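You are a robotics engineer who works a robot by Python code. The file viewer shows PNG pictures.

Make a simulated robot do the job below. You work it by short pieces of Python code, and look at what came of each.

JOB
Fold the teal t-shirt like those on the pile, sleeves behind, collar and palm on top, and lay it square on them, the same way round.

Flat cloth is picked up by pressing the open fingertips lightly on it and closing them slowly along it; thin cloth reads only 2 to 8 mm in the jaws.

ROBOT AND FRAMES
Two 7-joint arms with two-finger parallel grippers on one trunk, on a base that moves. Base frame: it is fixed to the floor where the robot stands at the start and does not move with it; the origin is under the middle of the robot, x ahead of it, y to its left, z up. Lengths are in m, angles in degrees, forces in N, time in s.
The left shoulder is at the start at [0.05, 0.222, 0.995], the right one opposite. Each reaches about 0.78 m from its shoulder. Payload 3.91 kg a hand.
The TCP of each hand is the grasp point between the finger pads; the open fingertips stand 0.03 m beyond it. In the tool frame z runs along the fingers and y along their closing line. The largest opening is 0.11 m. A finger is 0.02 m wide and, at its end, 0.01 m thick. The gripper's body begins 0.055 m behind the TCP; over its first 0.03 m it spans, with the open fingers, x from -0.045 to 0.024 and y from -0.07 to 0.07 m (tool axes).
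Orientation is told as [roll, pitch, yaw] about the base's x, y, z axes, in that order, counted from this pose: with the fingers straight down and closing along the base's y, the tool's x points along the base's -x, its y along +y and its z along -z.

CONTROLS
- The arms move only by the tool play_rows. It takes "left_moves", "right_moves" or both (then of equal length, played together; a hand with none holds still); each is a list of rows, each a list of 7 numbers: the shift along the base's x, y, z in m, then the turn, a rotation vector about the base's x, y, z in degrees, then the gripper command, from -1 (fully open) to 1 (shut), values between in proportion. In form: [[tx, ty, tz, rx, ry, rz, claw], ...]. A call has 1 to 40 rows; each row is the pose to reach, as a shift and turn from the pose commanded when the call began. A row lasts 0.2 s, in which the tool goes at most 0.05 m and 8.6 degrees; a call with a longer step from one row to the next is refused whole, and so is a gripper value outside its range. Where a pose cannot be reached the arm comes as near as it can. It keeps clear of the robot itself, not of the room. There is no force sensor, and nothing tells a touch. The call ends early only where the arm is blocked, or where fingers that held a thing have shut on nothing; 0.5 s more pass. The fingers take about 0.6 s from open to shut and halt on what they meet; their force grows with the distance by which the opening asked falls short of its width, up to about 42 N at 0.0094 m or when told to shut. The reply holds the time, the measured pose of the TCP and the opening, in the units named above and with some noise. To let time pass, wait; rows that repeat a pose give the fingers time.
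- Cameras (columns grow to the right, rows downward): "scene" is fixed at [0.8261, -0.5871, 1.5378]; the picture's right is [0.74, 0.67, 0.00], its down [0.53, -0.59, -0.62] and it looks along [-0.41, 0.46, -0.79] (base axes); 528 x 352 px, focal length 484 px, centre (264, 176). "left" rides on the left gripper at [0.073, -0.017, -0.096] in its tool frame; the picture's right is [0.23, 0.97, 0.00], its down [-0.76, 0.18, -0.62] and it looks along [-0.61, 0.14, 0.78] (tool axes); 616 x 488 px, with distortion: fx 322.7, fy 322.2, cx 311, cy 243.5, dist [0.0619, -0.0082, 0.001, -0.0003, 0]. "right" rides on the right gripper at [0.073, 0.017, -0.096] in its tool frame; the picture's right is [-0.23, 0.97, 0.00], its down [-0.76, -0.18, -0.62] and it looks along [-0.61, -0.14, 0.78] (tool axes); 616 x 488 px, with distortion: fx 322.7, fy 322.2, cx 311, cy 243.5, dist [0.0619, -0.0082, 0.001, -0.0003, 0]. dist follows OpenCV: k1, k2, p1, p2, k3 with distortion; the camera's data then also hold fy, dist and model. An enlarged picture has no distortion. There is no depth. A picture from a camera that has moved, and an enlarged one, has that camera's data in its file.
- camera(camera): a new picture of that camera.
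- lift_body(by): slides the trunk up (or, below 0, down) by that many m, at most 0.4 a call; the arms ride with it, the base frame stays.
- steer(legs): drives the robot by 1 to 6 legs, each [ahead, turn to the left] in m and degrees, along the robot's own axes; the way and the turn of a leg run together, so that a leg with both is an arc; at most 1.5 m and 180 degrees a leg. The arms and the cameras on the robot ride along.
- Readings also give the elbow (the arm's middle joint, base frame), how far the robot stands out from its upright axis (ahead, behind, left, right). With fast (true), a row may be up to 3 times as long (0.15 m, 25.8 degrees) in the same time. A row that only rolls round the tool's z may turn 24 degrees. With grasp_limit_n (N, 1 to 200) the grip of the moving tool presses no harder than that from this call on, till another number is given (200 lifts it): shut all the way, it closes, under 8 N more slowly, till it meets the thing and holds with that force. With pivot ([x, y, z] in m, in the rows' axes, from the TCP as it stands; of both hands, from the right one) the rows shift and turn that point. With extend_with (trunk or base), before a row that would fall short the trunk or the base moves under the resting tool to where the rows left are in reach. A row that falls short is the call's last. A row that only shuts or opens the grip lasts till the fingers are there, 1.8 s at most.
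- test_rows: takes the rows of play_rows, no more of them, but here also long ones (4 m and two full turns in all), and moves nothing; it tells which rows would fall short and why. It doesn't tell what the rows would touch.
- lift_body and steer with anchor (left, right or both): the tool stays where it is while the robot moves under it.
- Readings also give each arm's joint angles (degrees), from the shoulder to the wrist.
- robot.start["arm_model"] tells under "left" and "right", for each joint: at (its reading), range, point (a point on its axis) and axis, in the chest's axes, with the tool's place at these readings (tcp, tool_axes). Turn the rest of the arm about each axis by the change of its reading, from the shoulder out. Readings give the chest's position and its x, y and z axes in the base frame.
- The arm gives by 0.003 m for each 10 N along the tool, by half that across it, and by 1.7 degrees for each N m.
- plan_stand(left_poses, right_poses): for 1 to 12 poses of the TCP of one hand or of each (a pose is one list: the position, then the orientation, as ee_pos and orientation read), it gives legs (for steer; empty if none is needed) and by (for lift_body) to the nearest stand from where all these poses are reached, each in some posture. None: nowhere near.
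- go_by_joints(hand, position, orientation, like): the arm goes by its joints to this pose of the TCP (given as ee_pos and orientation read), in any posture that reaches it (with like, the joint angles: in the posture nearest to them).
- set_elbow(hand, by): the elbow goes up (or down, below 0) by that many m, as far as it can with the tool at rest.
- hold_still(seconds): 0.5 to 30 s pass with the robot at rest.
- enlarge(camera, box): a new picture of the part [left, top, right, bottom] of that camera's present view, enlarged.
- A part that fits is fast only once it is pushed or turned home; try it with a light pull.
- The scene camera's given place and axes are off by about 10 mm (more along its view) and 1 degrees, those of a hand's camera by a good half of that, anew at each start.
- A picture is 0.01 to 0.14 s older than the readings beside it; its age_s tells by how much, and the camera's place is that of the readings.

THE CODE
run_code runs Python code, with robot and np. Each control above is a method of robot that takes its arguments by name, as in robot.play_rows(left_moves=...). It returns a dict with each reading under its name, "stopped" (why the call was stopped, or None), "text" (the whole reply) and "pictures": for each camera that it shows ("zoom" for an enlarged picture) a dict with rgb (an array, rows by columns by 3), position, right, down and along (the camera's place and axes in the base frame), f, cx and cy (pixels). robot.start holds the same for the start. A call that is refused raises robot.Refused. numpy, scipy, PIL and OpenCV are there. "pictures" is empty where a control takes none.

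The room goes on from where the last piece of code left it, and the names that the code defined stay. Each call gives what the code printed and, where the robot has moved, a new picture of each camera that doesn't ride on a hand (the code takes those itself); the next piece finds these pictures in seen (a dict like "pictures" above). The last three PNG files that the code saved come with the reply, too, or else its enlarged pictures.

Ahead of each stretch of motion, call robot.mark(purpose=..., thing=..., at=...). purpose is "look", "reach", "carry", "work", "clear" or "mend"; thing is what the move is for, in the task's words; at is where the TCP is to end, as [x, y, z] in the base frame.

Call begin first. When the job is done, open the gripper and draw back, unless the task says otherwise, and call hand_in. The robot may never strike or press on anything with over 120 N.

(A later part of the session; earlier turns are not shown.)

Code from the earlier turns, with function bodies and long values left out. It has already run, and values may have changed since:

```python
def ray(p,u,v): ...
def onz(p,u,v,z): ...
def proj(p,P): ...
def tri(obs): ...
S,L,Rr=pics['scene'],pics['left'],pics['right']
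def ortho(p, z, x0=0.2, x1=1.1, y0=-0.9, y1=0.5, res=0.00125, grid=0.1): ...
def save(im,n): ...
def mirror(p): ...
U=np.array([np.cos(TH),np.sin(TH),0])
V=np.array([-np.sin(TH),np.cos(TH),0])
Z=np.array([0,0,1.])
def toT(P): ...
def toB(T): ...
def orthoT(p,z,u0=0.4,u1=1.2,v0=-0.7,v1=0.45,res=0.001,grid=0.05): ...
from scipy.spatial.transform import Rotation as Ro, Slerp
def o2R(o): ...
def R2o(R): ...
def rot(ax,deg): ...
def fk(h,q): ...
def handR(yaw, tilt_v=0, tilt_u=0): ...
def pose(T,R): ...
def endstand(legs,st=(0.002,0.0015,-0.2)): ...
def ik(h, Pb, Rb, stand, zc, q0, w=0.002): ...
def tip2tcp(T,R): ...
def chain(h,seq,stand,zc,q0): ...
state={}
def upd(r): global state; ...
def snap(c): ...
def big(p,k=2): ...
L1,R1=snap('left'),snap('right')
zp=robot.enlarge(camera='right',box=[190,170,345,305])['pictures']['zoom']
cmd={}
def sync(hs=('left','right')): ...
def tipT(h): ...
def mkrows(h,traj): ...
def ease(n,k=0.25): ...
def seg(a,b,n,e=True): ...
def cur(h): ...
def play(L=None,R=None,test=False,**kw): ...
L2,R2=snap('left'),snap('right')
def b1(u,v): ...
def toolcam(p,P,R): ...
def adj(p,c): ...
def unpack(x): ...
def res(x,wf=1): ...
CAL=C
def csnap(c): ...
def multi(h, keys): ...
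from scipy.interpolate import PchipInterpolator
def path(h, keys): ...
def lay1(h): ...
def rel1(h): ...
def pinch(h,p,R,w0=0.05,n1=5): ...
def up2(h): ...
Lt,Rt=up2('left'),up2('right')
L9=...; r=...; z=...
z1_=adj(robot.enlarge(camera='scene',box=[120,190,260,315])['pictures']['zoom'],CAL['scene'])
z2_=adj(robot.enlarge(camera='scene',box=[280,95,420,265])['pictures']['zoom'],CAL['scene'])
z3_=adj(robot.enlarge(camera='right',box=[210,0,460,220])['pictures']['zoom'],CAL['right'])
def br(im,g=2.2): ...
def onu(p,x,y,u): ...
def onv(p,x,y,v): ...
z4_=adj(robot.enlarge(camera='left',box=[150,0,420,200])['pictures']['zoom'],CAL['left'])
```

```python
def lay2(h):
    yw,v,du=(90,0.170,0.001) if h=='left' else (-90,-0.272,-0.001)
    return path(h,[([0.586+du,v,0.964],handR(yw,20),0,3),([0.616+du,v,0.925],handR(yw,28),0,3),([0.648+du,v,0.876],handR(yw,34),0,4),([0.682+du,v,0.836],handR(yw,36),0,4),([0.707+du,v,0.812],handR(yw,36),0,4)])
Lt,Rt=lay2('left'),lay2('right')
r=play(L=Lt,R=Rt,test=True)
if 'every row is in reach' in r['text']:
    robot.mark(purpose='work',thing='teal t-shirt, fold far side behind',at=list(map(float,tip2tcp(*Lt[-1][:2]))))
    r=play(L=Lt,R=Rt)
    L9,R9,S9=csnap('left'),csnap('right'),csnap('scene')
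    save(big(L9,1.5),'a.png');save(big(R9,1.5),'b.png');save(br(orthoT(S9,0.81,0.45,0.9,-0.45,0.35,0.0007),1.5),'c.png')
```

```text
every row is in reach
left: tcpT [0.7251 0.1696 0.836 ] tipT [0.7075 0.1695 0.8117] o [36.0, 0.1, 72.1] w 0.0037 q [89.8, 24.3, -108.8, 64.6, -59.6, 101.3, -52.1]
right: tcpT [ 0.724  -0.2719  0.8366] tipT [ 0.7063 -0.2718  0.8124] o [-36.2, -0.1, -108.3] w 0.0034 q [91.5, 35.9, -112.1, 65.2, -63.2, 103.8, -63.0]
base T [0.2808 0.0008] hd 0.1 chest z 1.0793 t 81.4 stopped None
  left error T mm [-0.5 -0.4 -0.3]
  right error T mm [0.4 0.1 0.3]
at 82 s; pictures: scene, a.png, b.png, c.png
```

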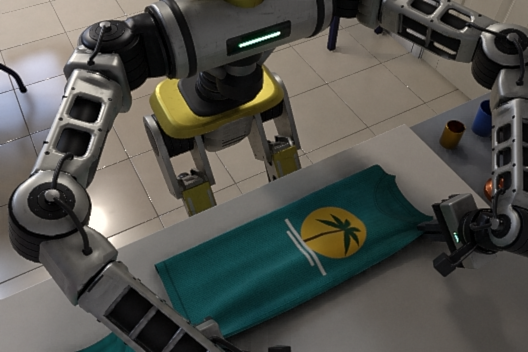

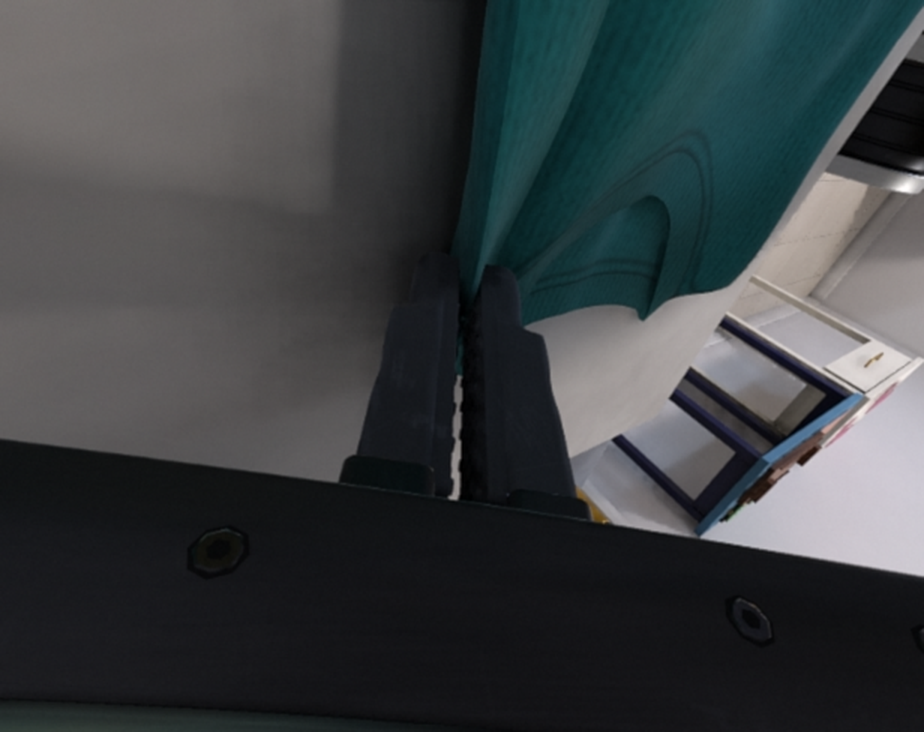

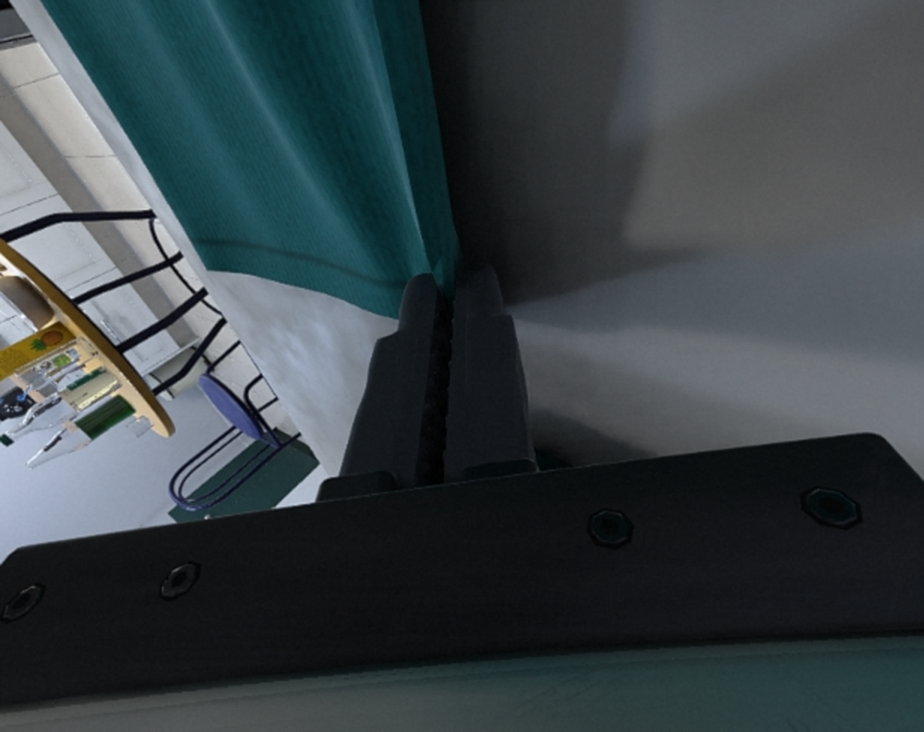

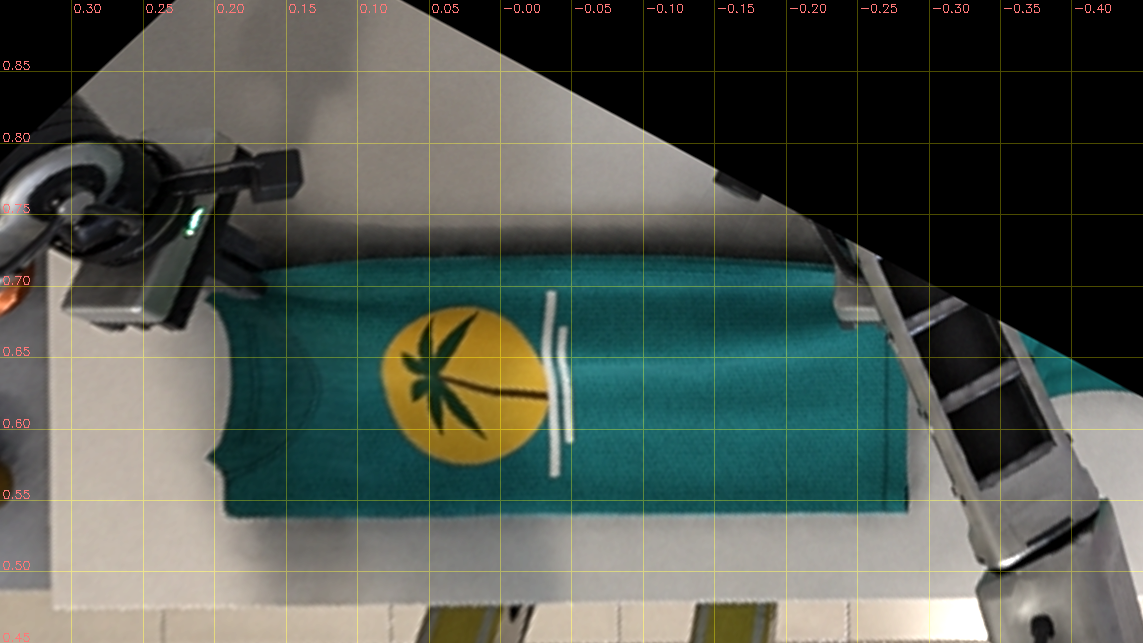

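```python
def rel2(h):
    yw,v,du=(90,0.170,0.001) if h=='left' else (-90,-0.272,-0.001)
    return path(h,[([0.714+du,v,0.8115],handR(yw,36),0,2),([0.716+du,v,0.818],handR(yw,35),0.022,2),([0.733+du,v,0.844],handR(yw,28),0.03,3),([0.735+du,v,0.875],handR(yw,16),0.04,3),([0.715+du,v,0.91],handR(yw,4),0.055,3)])
Lt,Rt=rel2('left'),rel2('right')
r=play(L=Lt,R=Rt,test=True)
if 'every row is in reach' in r['text']:
    robot.mark(purpose='clear',thing='teal t-shirt',at=list(map(float,tip2tcp(*Lt[-1][:2]))))
    r=play(L=Lt,R=Rt)
    L10,R10,S10=csnap('left'),csnap('right'),csnap('scene')
    zb=adj(robot.enlarge(camera='scene',box=[120,40,340,230])['pictures']['zoom'],CAL['scene'])
    save(br(big(zb,2),1.3),'a.png');save(br(np.hstack([big(L10,1),big(R10,1)]),1.4),'b.png');save(br(orthoT(S10,0.81,0.45,0.9,-0.45,0.35,0.0007),1.5),'c.png')
```

```text
every row is in reach
left: tcpT [0.7178 0.1695 0.9405] tipT [0.7158 0.1696 0.9106] o [4.0, -0.1, 71.9] w 0.0547 q [110.1, 39.9, -107.2, 100.1, -72.2, 85.8, -33.4]
right: tcpT [ 0.7162 -0.2725  0.9407] tipT [ 0.7143 -0.2725  0.9108] o [-3.6, 0.1, -108.1] w 0.0554 q [111.4, 55.6, -108.7, 101.2, -75.9, 89.5, -46.6]
base T [0.2808 0.0008] hd 0.1 chest z 1.0801 t 84.8 stopped None
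  left error T mm [-0.2 -0.5  0.6]
  right error T mm [ 0.1 -0.5  0.8]
at 85 s; pictures: scene, a.png, b.png, c.png
```

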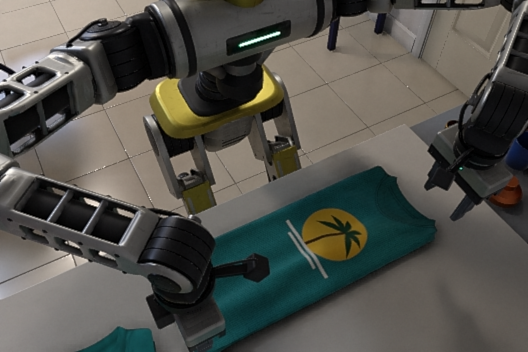

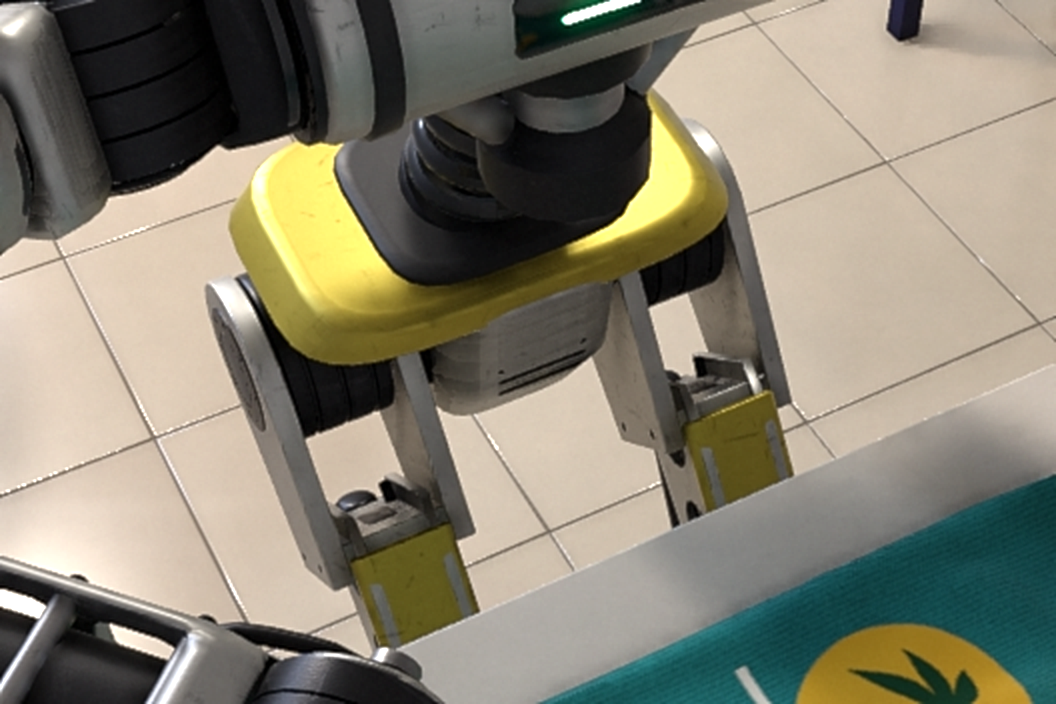

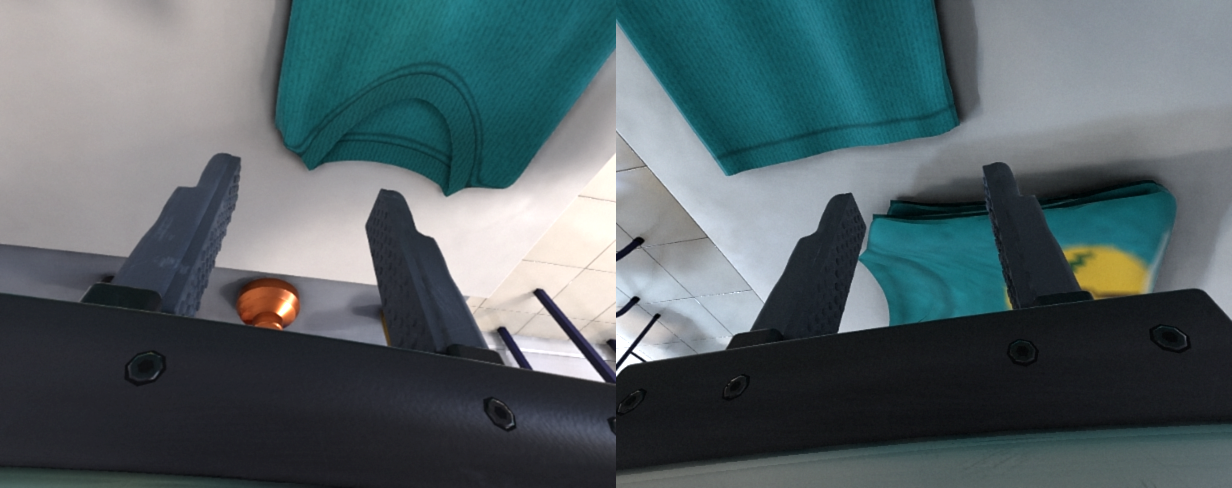

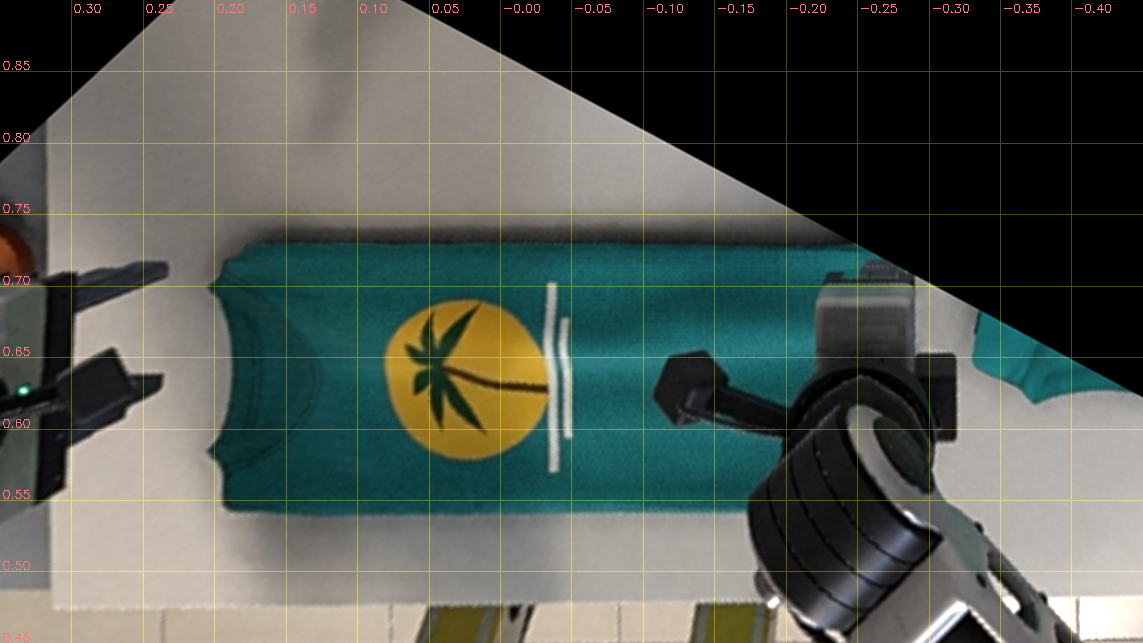

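```python
def mirrorT(p,v0):
    q=dict(p);M=np.eye(3)-2*np.outer(V,V)
    q['position']=M@np.array(p['position'])+2*v0*V
    for k in('right','down','along'): q[k]=M@np.array(p[k])
    return q
zm=mirrorT(zb,0.0008)
for n,a,b in [('plate top outer',(353,560),(772,392)),('plate top inner',(449,523),(683,427)),('bracket outer',(333,587),(790,404)),('bracket inner',(472,535),(670,453)),('cover corner',(335,362),(727,205))]:
    X,e=tri([(zb,a[0]/2,a[1]/2),(zm,b[0]/2,b[1]/2)]);print(n,(toT(X)-[0.2808,0,0]).round(3),e)
R0c,R1c,R2c,ZPc=[adj(p,CAL['right']) for p in (Rr,R1,R2,zp)]
print('leg foot',toT(onz(R0c,285/2,100/2,0)).round(3),toT(onz(R1c,397/2,128/2,0)).round(3))
save(br(np.hstack([orthoT(ZPc,0.829,0.58,0.92,-0.56,-0.30,0.0005,0.02),orthoT(R2c,0.829,0.58,0.92,-0.56,-0.30,0.0005,0.02)]),1.5),'a.png')
zs_=adj(robot.enlarge(camera='scene',box=[200,155,450,330])['pictures']['zoom'],CAL['scene'])
save(br(big(zs_,2),1.8),'b.png')
```

```text
plate top outer [ 0.015 -0.153  0.648] [0.0005, 0.0005]
plate top inner [ 0.012 -0.086  0.643] [0.0004, 0.0004]
bracket outer [ 0.015 -0.169  0.627] [0.0011, 0.0011]
bracket inner [ 0.017 -0.073  0.628] [0.0003, 0.0003]
cover corner [-0.019 -0.132  0.794] [0.0037, 0.0037]
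leg foot [ 0.519 -0.728  0.   ] [ 0.521 -0.725  0.   ]
at 85 s; pictures: a.png, b.png
```

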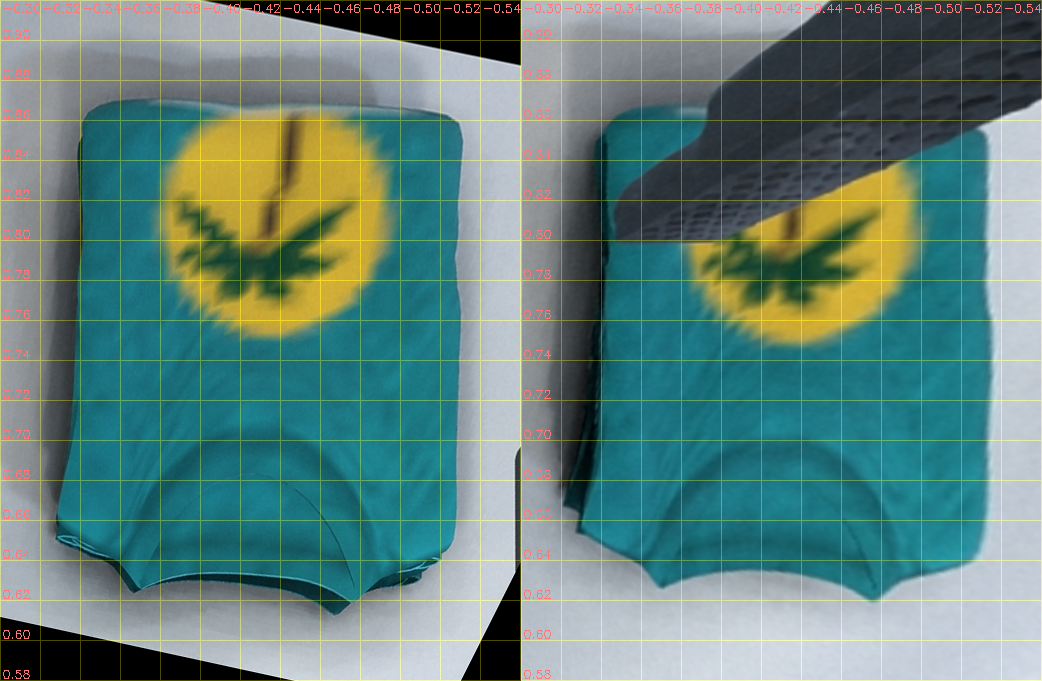

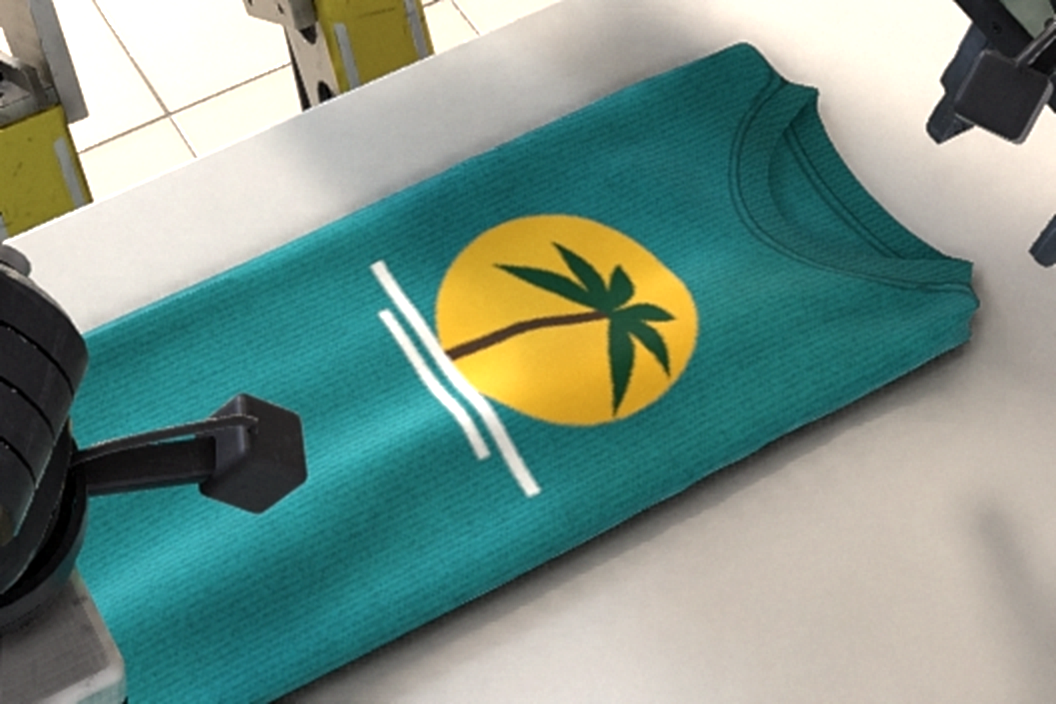

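```python
SEP=0.139;A=10
def pair(c,phi,theta=0,w=0.0,sep=None,a=None):
    # c: midpoint of the fingertips (T); phi: turn about z from the pick-up pose; theta: lean of fingers towards the collar side
    sep=SEP if sep is None else sep;a=A if a is None else a
    G=rot(Z,phi)@rot(U,theta)
    out=[]
    for s in (1,-1):
        out.append((np.array(c,float)+toT(G@(U*s*sep/2)),G@handR(180,s*a),w))
    return out
def both(seq,stand,zc,qs):
    o=[]
    for i,h in enumerate(('left','right')):
        o.append(chain(h,[(n,*pr[i][:2]) for n,pr in seq],stand,zc,qs[i]))
    return o
qs=[state['left_joint angles'],state['right_joint angles']]
c0=np.array([0.6365,-0.046,0.804])
qs=both([('pre',pair(c0+[0,0,.06],0)),('pinch',pair(c0,0)),('up',pair(c0+[0,0,.17],0))],(0.281,0,0),1.08,qs)
qs=both([('up',pair(c0+[0,0,.26],0)),('turn45',pair([0.62,-0.035,1.07],45)),('turn',pair([0.60,-0.03,1.07],90))],(0.281,0,0),1.17,qs)
for zc in (1.17,1.1):
  both([('start',pair([0.59,-0.426,1.04],88,5)),('mid',pair([0.72,-0.43,0.94],88,15)),('end',pair([0.845,-0.434,0.845],88,20))],(0.32,-0.40,-2),zc,qs)
```

```text
left pre      err    0 margin   25 [  99.    2. -102.   74.  -69.   85.   68.] elbow [0.63 0.21 1.12]
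  left pinch    err    0 margin   25 [  90.    2. -101.   72.  -77.   83.   69.] elbow [0.63 0.21 1.07]
  left up       err    0 margin   23 [ 113.    1. -102.   69.  -56.   92.   65.] elbow [0.61 0.21 1.19]
  right pre      err    0 margin   10 [ 107.   22. -104.  134.  -93.   77.  112.] elbow [ 0.6  -0.31  1.16]
  right pinch    err    0 margin   11 [  95.   21. -108.  133. -107.   79.  114.] elbow [ 0.62 -0.31  1.1 ]
  right up       err    0 margin   15 [124.  25. -94. 129. -69.  81. 102.] elbow [ 0.56 -0.33  1.23]
  left up       err    0 margin   23 [ 113.    1. -102.   69.  -55.   92.   65.] elbow [0.61 0.21 1.28]
  left turn45   err    0 margin   33 [ 117.   21. -102.   95.  -56.   82.  115.] elbow [0.59 0.31 1.3 ]
  left turn     err    0 margin    6 [ 137.   28. -115.  120.  -51.   63.  166.] elbow [0.52 0.35 1.36]
  right up       err    0 margin   15 [125.  25. -95. 129. -69.  80. 102.] elbow [ 0.56 -0.33  1.33]
  right turn45   err    0 margin   10 [119.  40. -91. 134. -69.  81.  48.] elbow [ 0.54 -0.4   1.29]
  right turn     err    0 margin   19 [115.  45. -92. 125. -65.  83.  -9.] elbow [ 0.53 -0.42  1.26]
  left start    err    0 margin    5 [ 140.   29. -120.  129.  -47.   56.  167.] elbow [ 0.56 -0.06  1.37]
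  left mid      err    0 margin   22 [ 103.   26. -112.   94.  -60.   72.  150.] elbow [ 0.65 -0.08  1.23]
  left end      err    0 margin   24 [ 79.   1. -97.  28. -71.  90. 118.] elbow [ 0.67 -0.21  1.11]
  right start    err    0 margin   12 [111.  43. -92. 132. -65.  79.  -1.] elbow [ 0.57 -0.82  1.25]
  right mid      err    0 margin   34 [ 94.  33. -99.  97. -69.  81. -28.] elbow [ 0.62 -0.78  1.18]
  right end      err    0 margin   25 [ 79.   7. -96.  34. -72.  90. -62.] elbow [ 0.65 -0.65  1.11]
  left start    err    0 margin    6 [ 143.   32. -111.  123.  -40.   69.  166.] elbow [ 0.55 -0.04  1.3 ]
  left mid      err    0 margin   23 [ 114.   25. -113.   94.  -50.   76.  149.] elbow [ 0.64 -0.08  1.2 ]
  left end      err    0 margin   22 [  89.    5. -102.   37.  -62.   93.  123.] elbow [ 0.68 -0.18  1.09]
  right start    err    0 margin   18 [121.  42. -88. 126. -52.  85.  -4.] elbow [ 0.55 -0.82  1.22]
  right mid      err    0 margin   30 [ 104.   33. -100.   96.  -60.   85.  -28.] elbow [ 0.61 -0.78  1.16]
  right end      err    0 margin   22 [  88.   10. -100.   42.  -64.   93.  -58.] elbow [ 0.66 -0.67  1.09]
at 85 s; pictures: none, as the robot has not moved
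```

```python
W3=0.06
c0=np.array([0.6365,-0.046,0.804])
pl,pr_=pair(c0+[0,0,0.05],0,w=W3)
Lt=path('left',[([0.715,0.09,0.90],handR(145,7),W3,8),(*pl,8)])
Rt=path('right',[([0.62,-0.19,0.90],handR(-145,-5),W3,8),(*pr_,8)])
r=play(L=Lt,R=Rt,test=True)
if 'every row is in reach' in r['text']:
    robot.mark(purpose='reach',thing='teal t-shirt, middle fold line',at=list(map(float,tip2tcp(*Lt[-1][:2]))))
    r=play(L=Lt,R=Rt)
    L11,R11,S11=csnap('left'),csnap('right'),csnap('scene')
    save(br(np.hstack([big(L11,1),big(R11,1)]),1.4),'b.png');save(br(big(S11,2),1.4),'a.png')
    save(br(np.hstack([orthoT(L11,0.81,0.5,0.8,-0.2,0.1,0.0005,0.02),orthoT(R11,0.81,0.5,0.8,-0.2,0.1,0.0005,0.02)]),1.5),'c.png')
```

```text
every row is in reach
Traceback (most recent call last):
  File "code28", line 10, in <module>
    r=play(L=Lt,R=Rt)
  File "code11", line 27, in play
    r=robot.play_rows(**a,**kw);upd(r)
Refused: row 5 steps farther than a row can; nothing moved
at 85 s; pictures: scene
```

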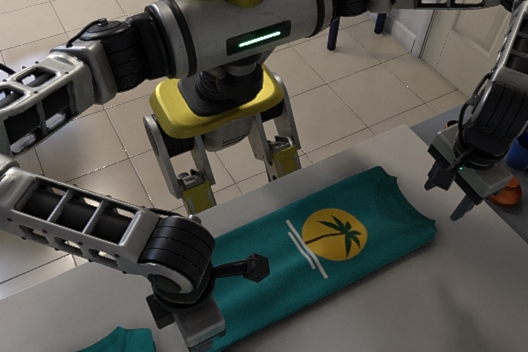

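```python
def steps(h,t):
    a=[cur(h)]+list(t)
    d=[np.linalg.norm(tip2tcp(*x[:2])-tip2tcp(*y[:2])) for x,y in zip(a,a[1:])]
    g=[np.degrees(Ro.from_matrix(y[1]@x[1].T).magnitude()) for x,y in zip(a,a[1:])]
    return round(max(d),3),round(max(g),1)
Lt=path('left',[([0.715,0.09,0.90],handR(145,7),W3,10),(*pl,8)])
Rt=path('right',[([0.62,-0.19,0.90],handR(-145,-5),W3,10),(*pr_,8)])
print(steps('left',Lt),steps('right',Rt))
robot.mark(purpose='reach',thing='teal t-shirt, middle fold line',at=list(map(float,tip2tcp(*Lt[-1][:2]))))
r=play(L=Lt,R=Rt)
L11,R11,S11=csnap('left'),csnap('right'),csnap('scene')
save(br(np.hstack([big(L11,1),big(R11,1)]),1.4),'b.png');save(br(big(S11,2),1.4),'a.png')
save(br(np.hstack([orthoT(L11,0.81,0.5,0.8,-0.2,0.1,0.0005,0.02),orthoT(R11,0.81,0.5,0.8,-0.2,0.1,0.0005,0.02)]),1.5),'c.png')
```

```text
(np.float64(0.025), np.float64(7.3)) (np.float64(0.027), np.float64(7.4))
left: tcpT [ 0.7115 -0.0464  0.8839] tipT [ 0.7062 -0.0465  0.8544] o [0.1, -10.2, 161.9] w 0.0578 q [104.9, -0.4, -113.4, 73.4, -58.4, 76.9, 64.7]
right: tcpT [ 0.562  -0.0458  0.8839] tipT [ 0.5672 -0.0457  0.8544] o [-0.2, 10.0, 162.0] w 0.0585 q [110.1, 20.3, -108.6, 134.4, -93.8, 72.5, 113.2]
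base T [0.2808 0.0008] hd 0.1 chest z 1.08 t 89.0 stopped None
  left error T mm [ 0.3 -0.4  0.4]
  right error T mm [0.2 0.2 0.4]
at 89 s; pictures: scene, b.png, a.png, c.png
```

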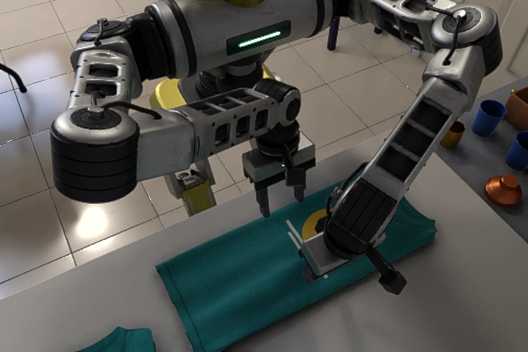

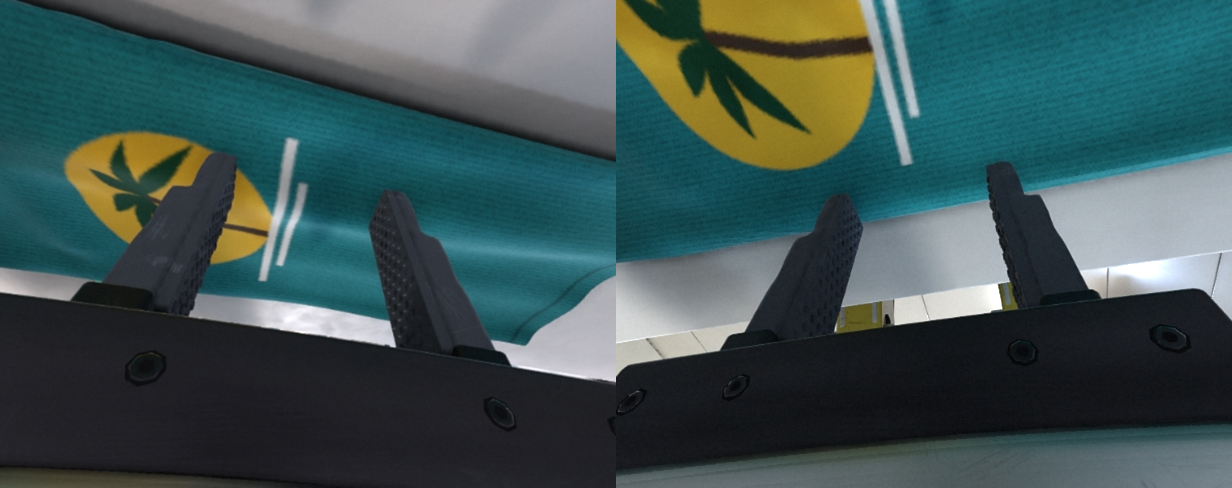

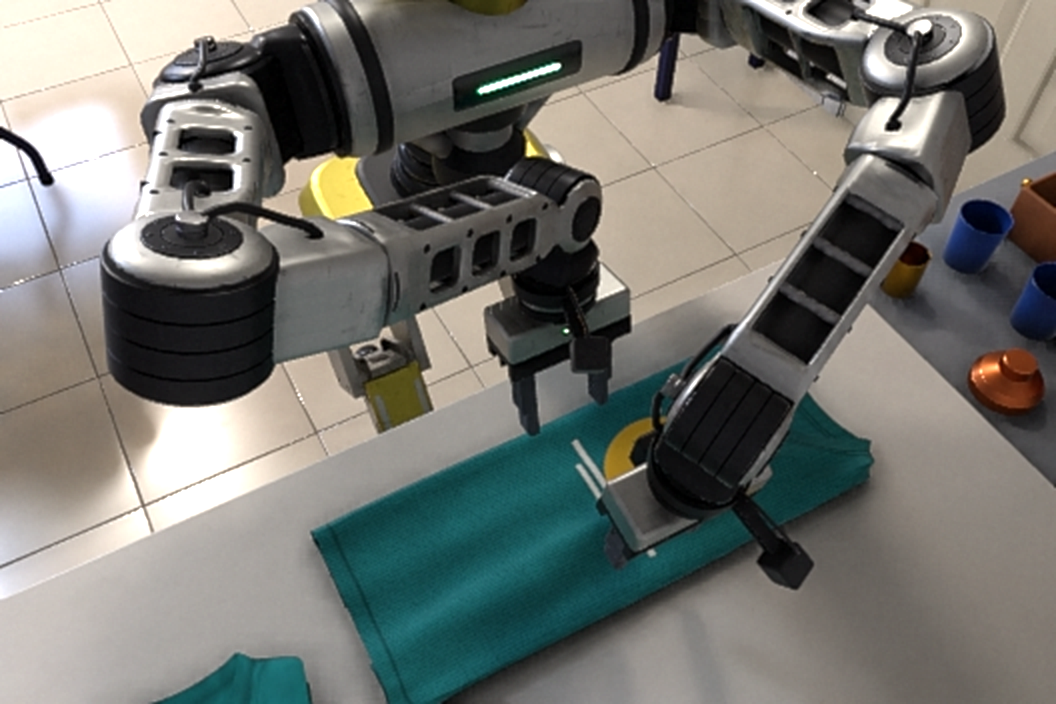

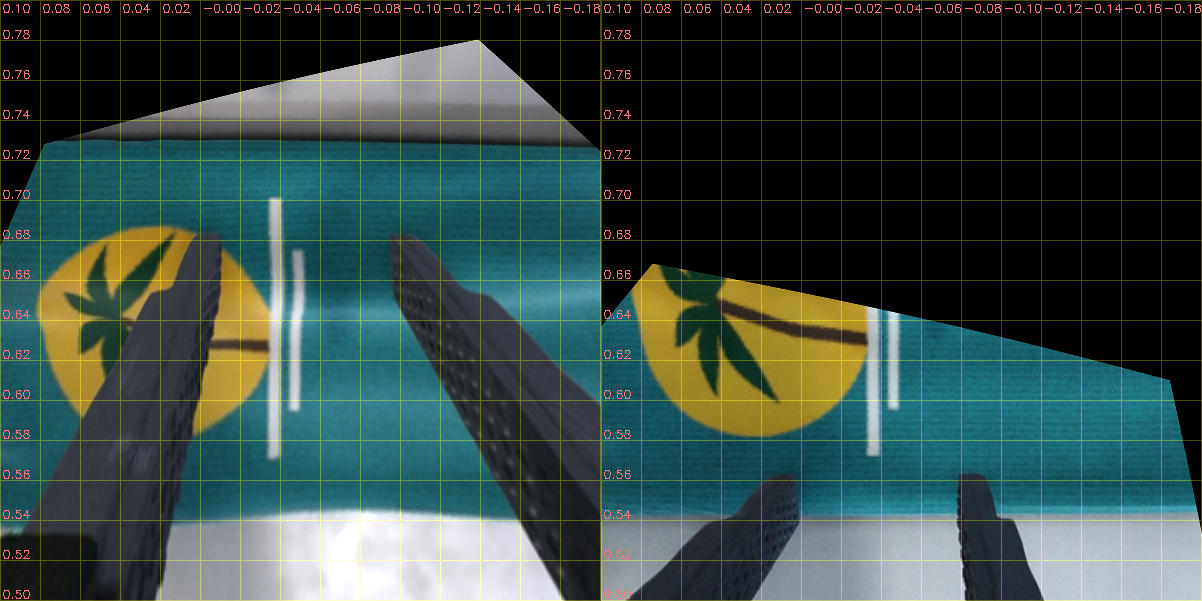

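```python
pl,pr_=pair(c0,0,w=W3)
def pinch2(h,p,R,w0):
    t=path(h,[(p+[0,0,.014],R,w0,3),(p,R,w0,4)])
    return t
Lt=pinch2('left',pl[0],pl[1],W3);Rt=pinch2('right',pr_[0],pr_[1],W3)
robot.mark(purpose='reach',thing='teal t-shirt, middle fold line',at=list(map(float,tip2tcp(*Lt[-1][:2]))))
r=play(L=Lt,R=Rt)
ez=[r[h+'_ee_pos'][2]-cmd[h][0][2] for h in('left','right')]
print(ez)
if min(ez)>0.0012 and max(ez)<0.008:
    ws=[0.051,0.042,0.033,0.024,0.016,0.0]
    robot.mark(purpose='work',thing='teal t-shirt, pinch middle fold line',at=list(map(float,cmd['left'][0])))
    r=play(L=[(pl[0],pl[1],w) for w in ws],R=[(pr_[0],pr_[1],w) for w in ws])
L12,R12,S12=csnap('left'),csnap('right'),csnap('scene')
save(br(big(L12,1.5),1.4),'a.png');save(br(big(R12,1.5),1.4),'b.png');save(br(big(S12,2),1.4),'c.png')
```

```text
left: tcpT [ 0.7114 -0.0458  0.8357] tipT [ 0.7061 -0.0459  0.8062] o [0.2, -10.1, 162.0] w 0.0578 q [99.8, -1.4, -116.2, 72.3, -61.6, 72.5, 64.4]
right: tcpT [ 0.5621 -0.046   0.8352] tipT [ 0.5674 -0.0459  0.8057] o [-0.3, 10.1, 162.1] w 0.0585 q [103.5, 18.1, -114.9, 133.0, -104.4, 70.3, 116.7]
base T [0.2808 0.0008] hd 0.1 chest z 1.0802 t 90.6 stopped None
  left error T mm [0.2 0.2 2.2]
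  right error T mm [ 0.4 -0.   1.7]
[np.float64(0.0021557674096337465), np.float64(0.0016557674096338015)]
left: tcpT [ 0.7117 -0.0465  0.836 ] tipT [ 0.7065 -0.0466  0.8065] o [0.0, -10.1, 162.2] w 0.0085 q [99.8, -1.7, -116.2, 72.0, -61.5, 72.7, 64.6]
right: tcpT [ 0.5621 -0.0454  0.8358] tipT [ 0.5675 -0.0453  0.8063] o [-0.2, 10.2, 162.0] w 0.0071 q [103.6, 17.9, -114.7, 133.0, -104.3, 70.5, 117.0]
base T [0.2808 0.0008] hd 0.1 chest z 1.08 t 97.9 stopped None
  left error T mm [ 0.5 -0.5  2.5]
  right error T mm [0.4 0.6 2.3]
at 98 s; pictures: scene, a.png, b.png, c.png
```

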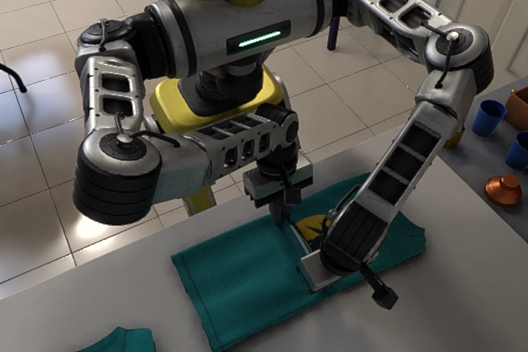

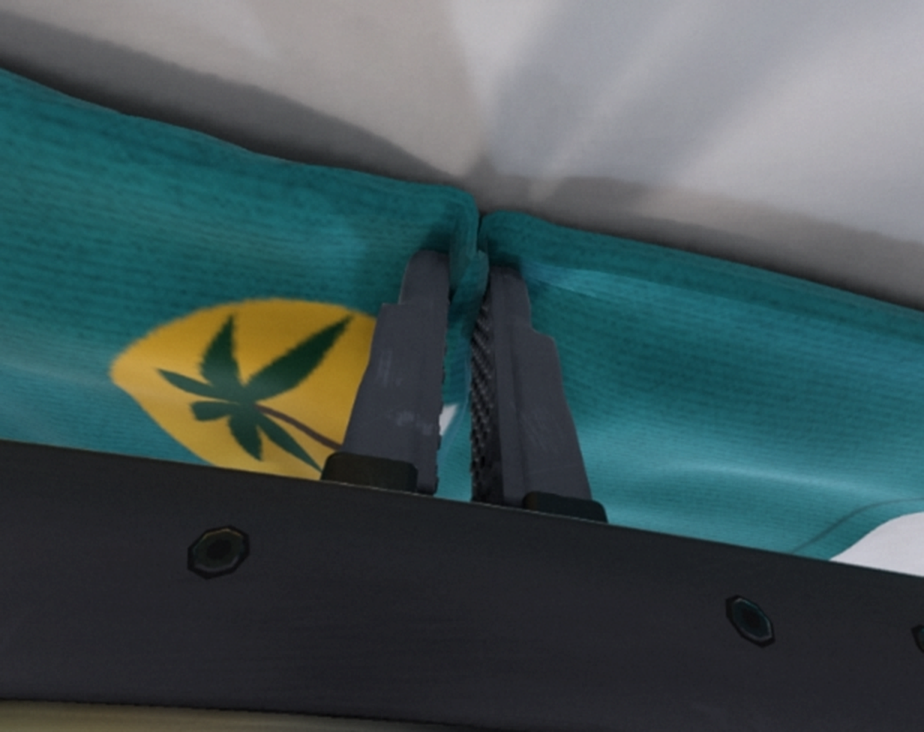

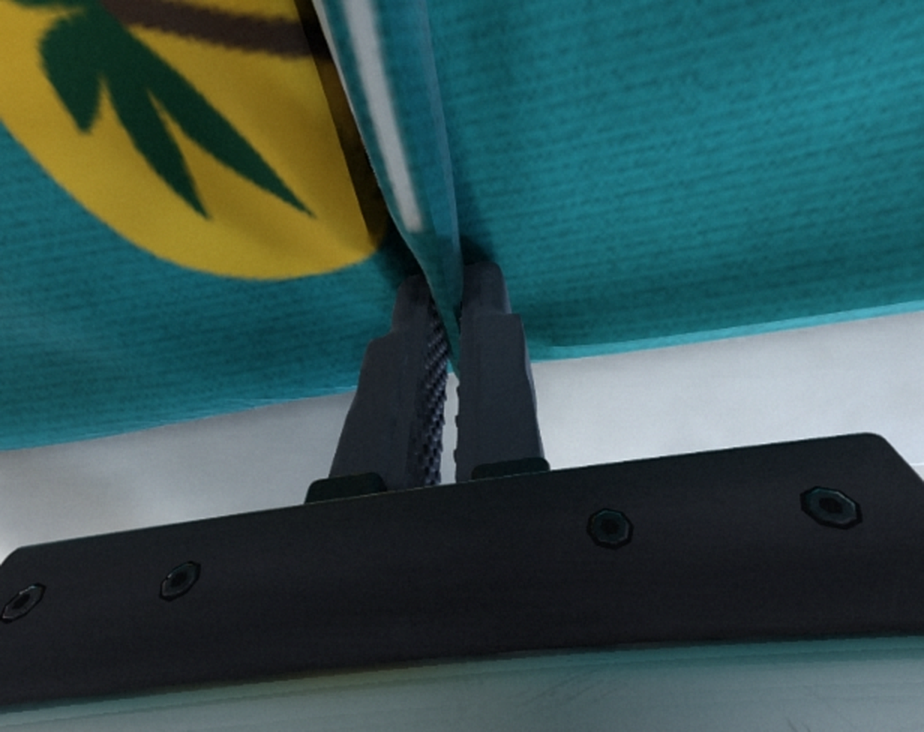

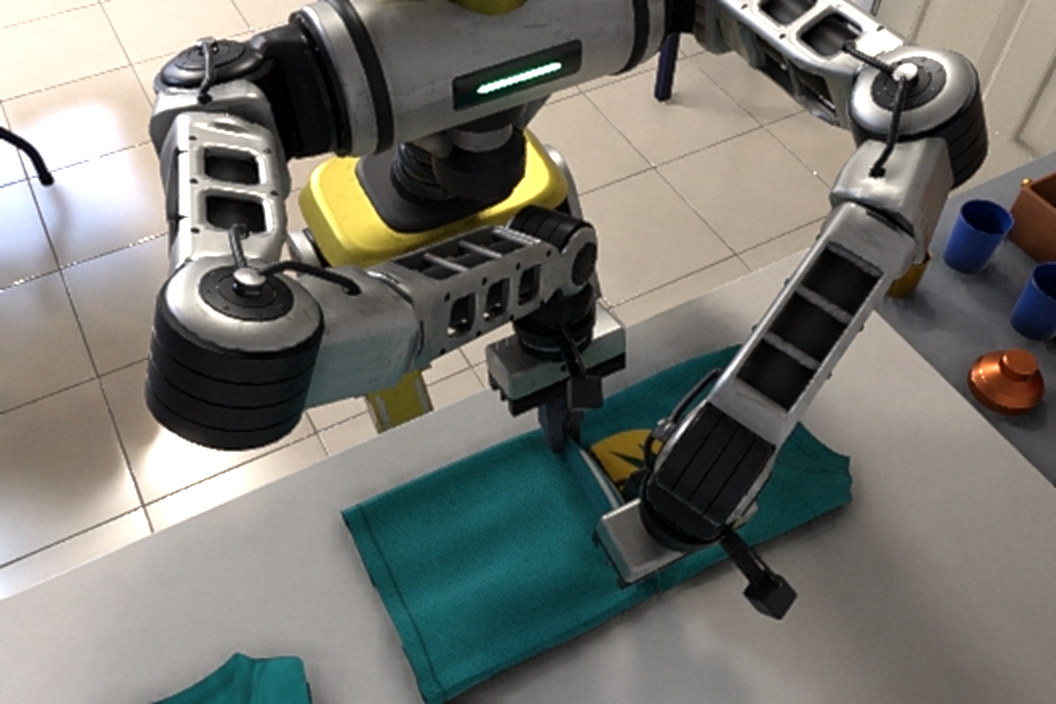

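```python
robot.mark(purpose='work',thing='teal t-shirt, fold in half',at=list(map(float,tip2tcp(pl[0]+[0,0,0.262],pl[1]))))
r=upd(robot.lift_body(by=0.085));sync()
def pairpath(start,keys,w=0.0):
    # keys: (c,phi,theta,n); start: (c,phi,theta)
    ts=np.r_[0,np.cumsum([k[3] for k in keys])]
    Y=[np.r_[start[0],start[1],start[2]]]+[np.r_[k[0],k[1],k[2]] for k in keys]
    f=PchipInterpolator(np.r_[-1,ts,ts[-1]+1],np.array([Y[0]]+Y+[Y[-1]]))
    P=[pair(y[:3],y[3],y[4],w) for y in f(np.arange(1,ts[-1]+1))]
    return [p[0] for p in P],[p[1] for p in P]
cm=(tipT('left')+tipT('right'))/2;print(cm)
c1=np.array([0.6365,-0.04,1.066])
Lt,Rt=pairpath((cm,0,0),[(c1,0,0,9)])
r=play(L=Lt,R=Rt,test=True)
if 'every row is in reach' in r['text']:
    r=play(L=Lt,R=Rt)
L13,R13,S13=csnap('left'),csnap('right'),csnap('scene')
save(br(big(L13,1.5),1.4),'a.png');save(br(big(R13,1.5),1.4),'b.png');save(br(big(S13,2),1.6),'c.png')
```

```text
left: tcpT [ 0.7116 -0.0463  0.9182] tipT [ 0.7064 -0.0463  0.8887] o [0.0, -10.1, 162.1] w 0.0085 q [99.9, -1.7, -116.7, 72.1, -61.2, 72.2, 64.5]
right: tcpT [ 0.5622 -0.046   0.9181] tipT [ 0.5674 -0.046   0.8886] o [-0.1, 10.0, 162.0] w 0.0068 q [104.1, 17.6, -115.6, 132.9, -104.2, 69.6, 117.1]
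base T [0.2834 0.0004] hd 0.1 chest z 1.1643 t 99.9 stopped None
[ 0.63690454 -0.04611416  0.88861036]
every row is in reach
left: tcpT [ 0.711  -0.0398  1.0957] tipT [ 0.7057 -0.0398  1.0662] o [0.0, -10.1, 161.6] w 0.0085 q [116.1, 1.3, -105.5, 69.6, -51.4, 90.9, 63.1]
right: tcpT [ 0.562  -0.0406  1.0962] tipT [ 0.5672 -0.0406  1.0667] o [-0.1, 10.0, 162.0] w 0.0068 q [122.7, 24.2, -91.6, 128.1, -68.8, 83.5, 102.5]
base T [0.2834 0.0004] hd 0.1 chest z 1.1649 t 102.2 stopped None
  left error T mm [-0.2  0.2  0.2]
  right error T mm [ 0.2 -0.6  0.7]
at 103 s; pictures: scene, a.png, b.png, c.png
```

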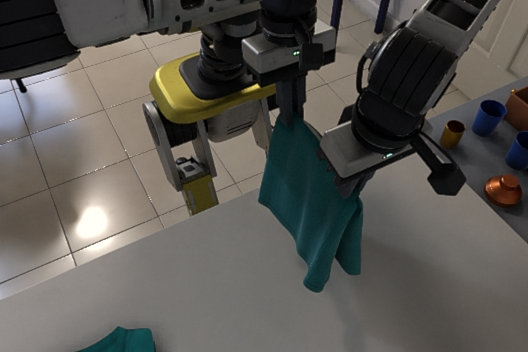

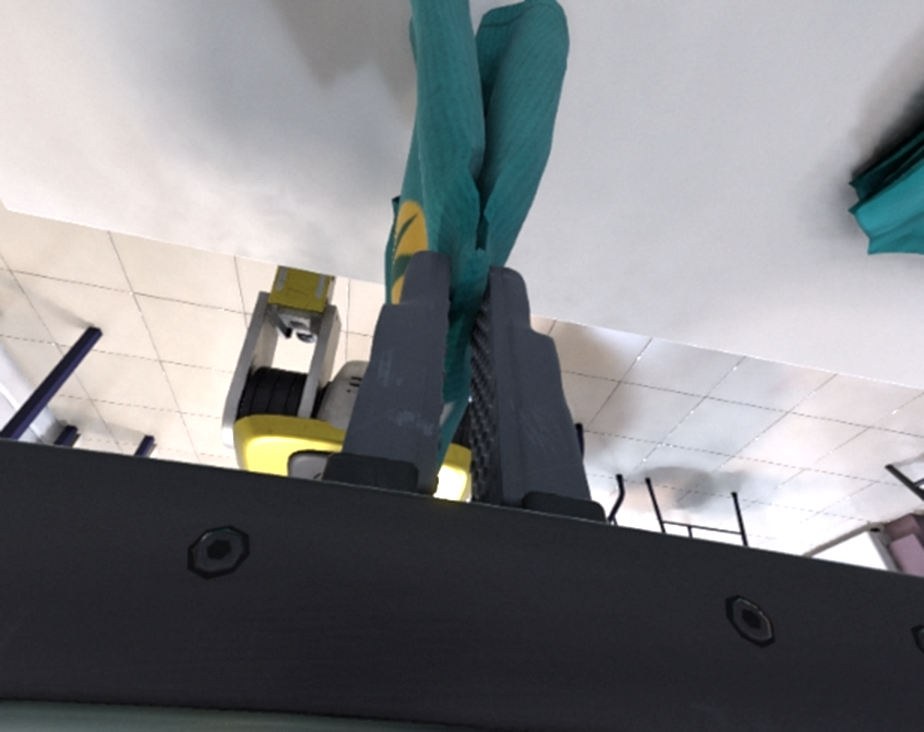

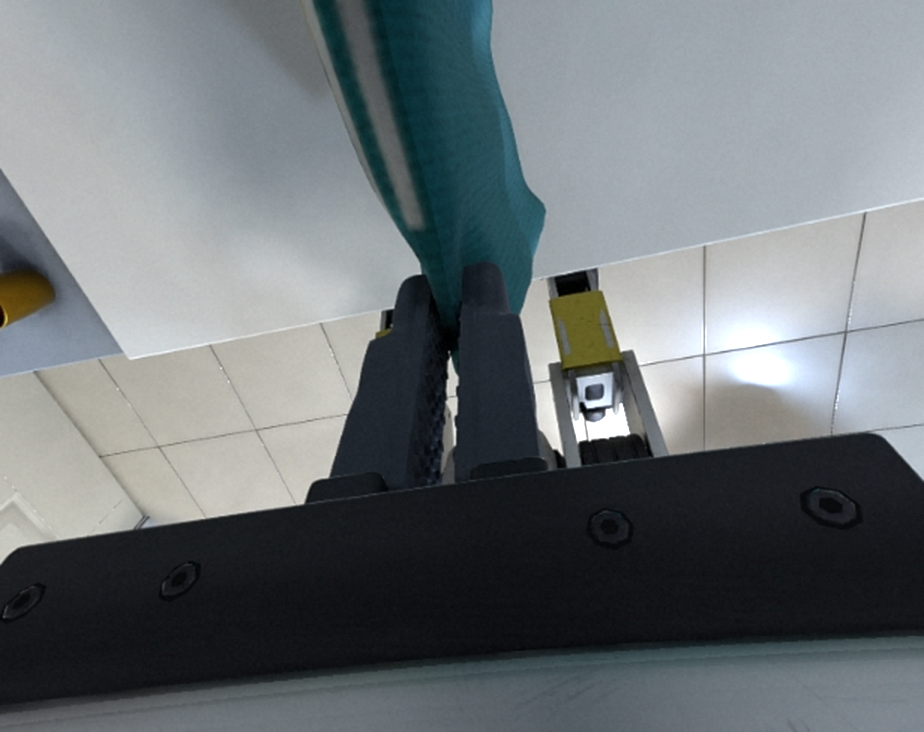

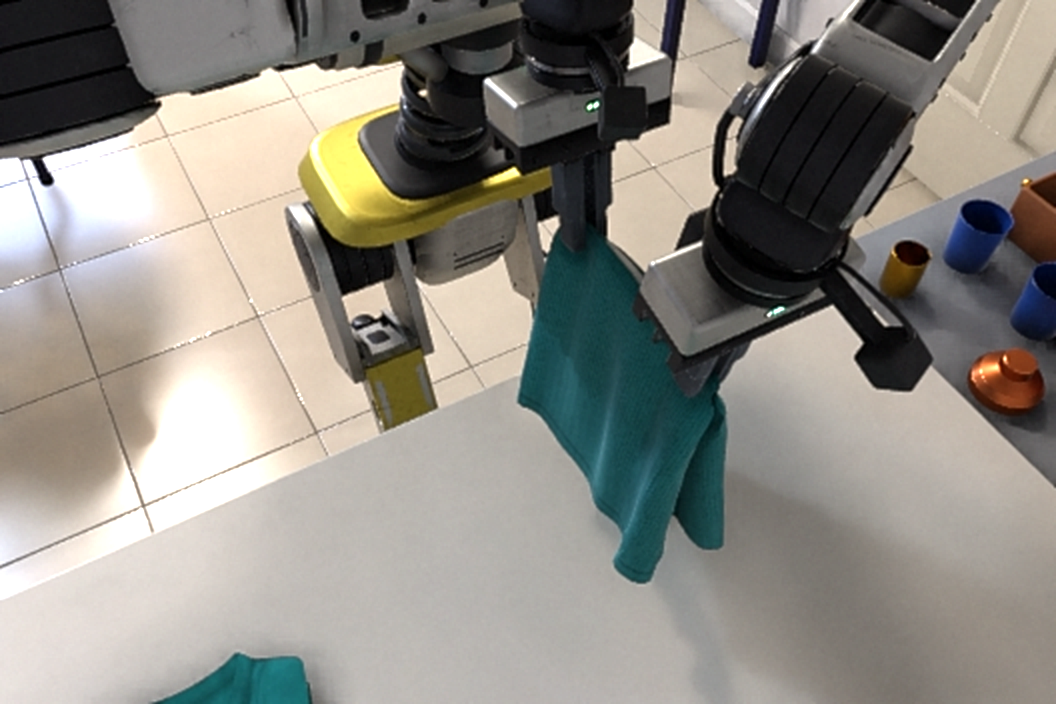

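```python
z5=adj(robot.enlarge(camera='scene',box=[230,100,390,300])['pictures']['zoom'],CAL['scene'])
z6=adj(robot.enlarge(camera='left',box=[220,0,420,200])['pictures']['zoom'],CAL['left'])
save(br(big(z5,2),1.8),'a.png');save(br(big(z6,1.5),1.5),'b.png')
print('hem near',onu(S13,518/2,403/2,0.545).round(3),onv(S13,518/2,403/2,-0.05).round(3))
X,e=tri([(S13,640/2,580/2),(L13,545/1.5,2/1.5)]);print('hem far',toT(X).round(3),e)
for c2,ph in (([0.60,0.0,1.085],90),([0.61,0.0,1.085],90),([0.62,0.0,1.085],90)):
    Lt,Rt=pairpath((c1,0,0),[(np.array(c2),ph,8,20)])
    print(steps('left',Lt),steps('right',Rt));play(L=Lt,R=Rt,test=True)
```

```text
hem near [ 0.545 -0.083  0.869] [ 0.483 -0.05   0.771]
hem far [ 0.728 -0.07   0.846] [0.0001, 0.0001]
(np.float64(0.013), np.float64(6.8)) (np.float64(0.005), np.float64(6.8))
every row is in reach
(np.float64(0.012), np.float64(6.8)) (np.float64(0.006), np.float64(6.8))
every row is in reach
(np.float64(0.012), np.float64(6.8)) (np.float64(0.007), np.float64(6.8))
every row is in reach
at 104 s; pictures: scene, a.png, b.png
```

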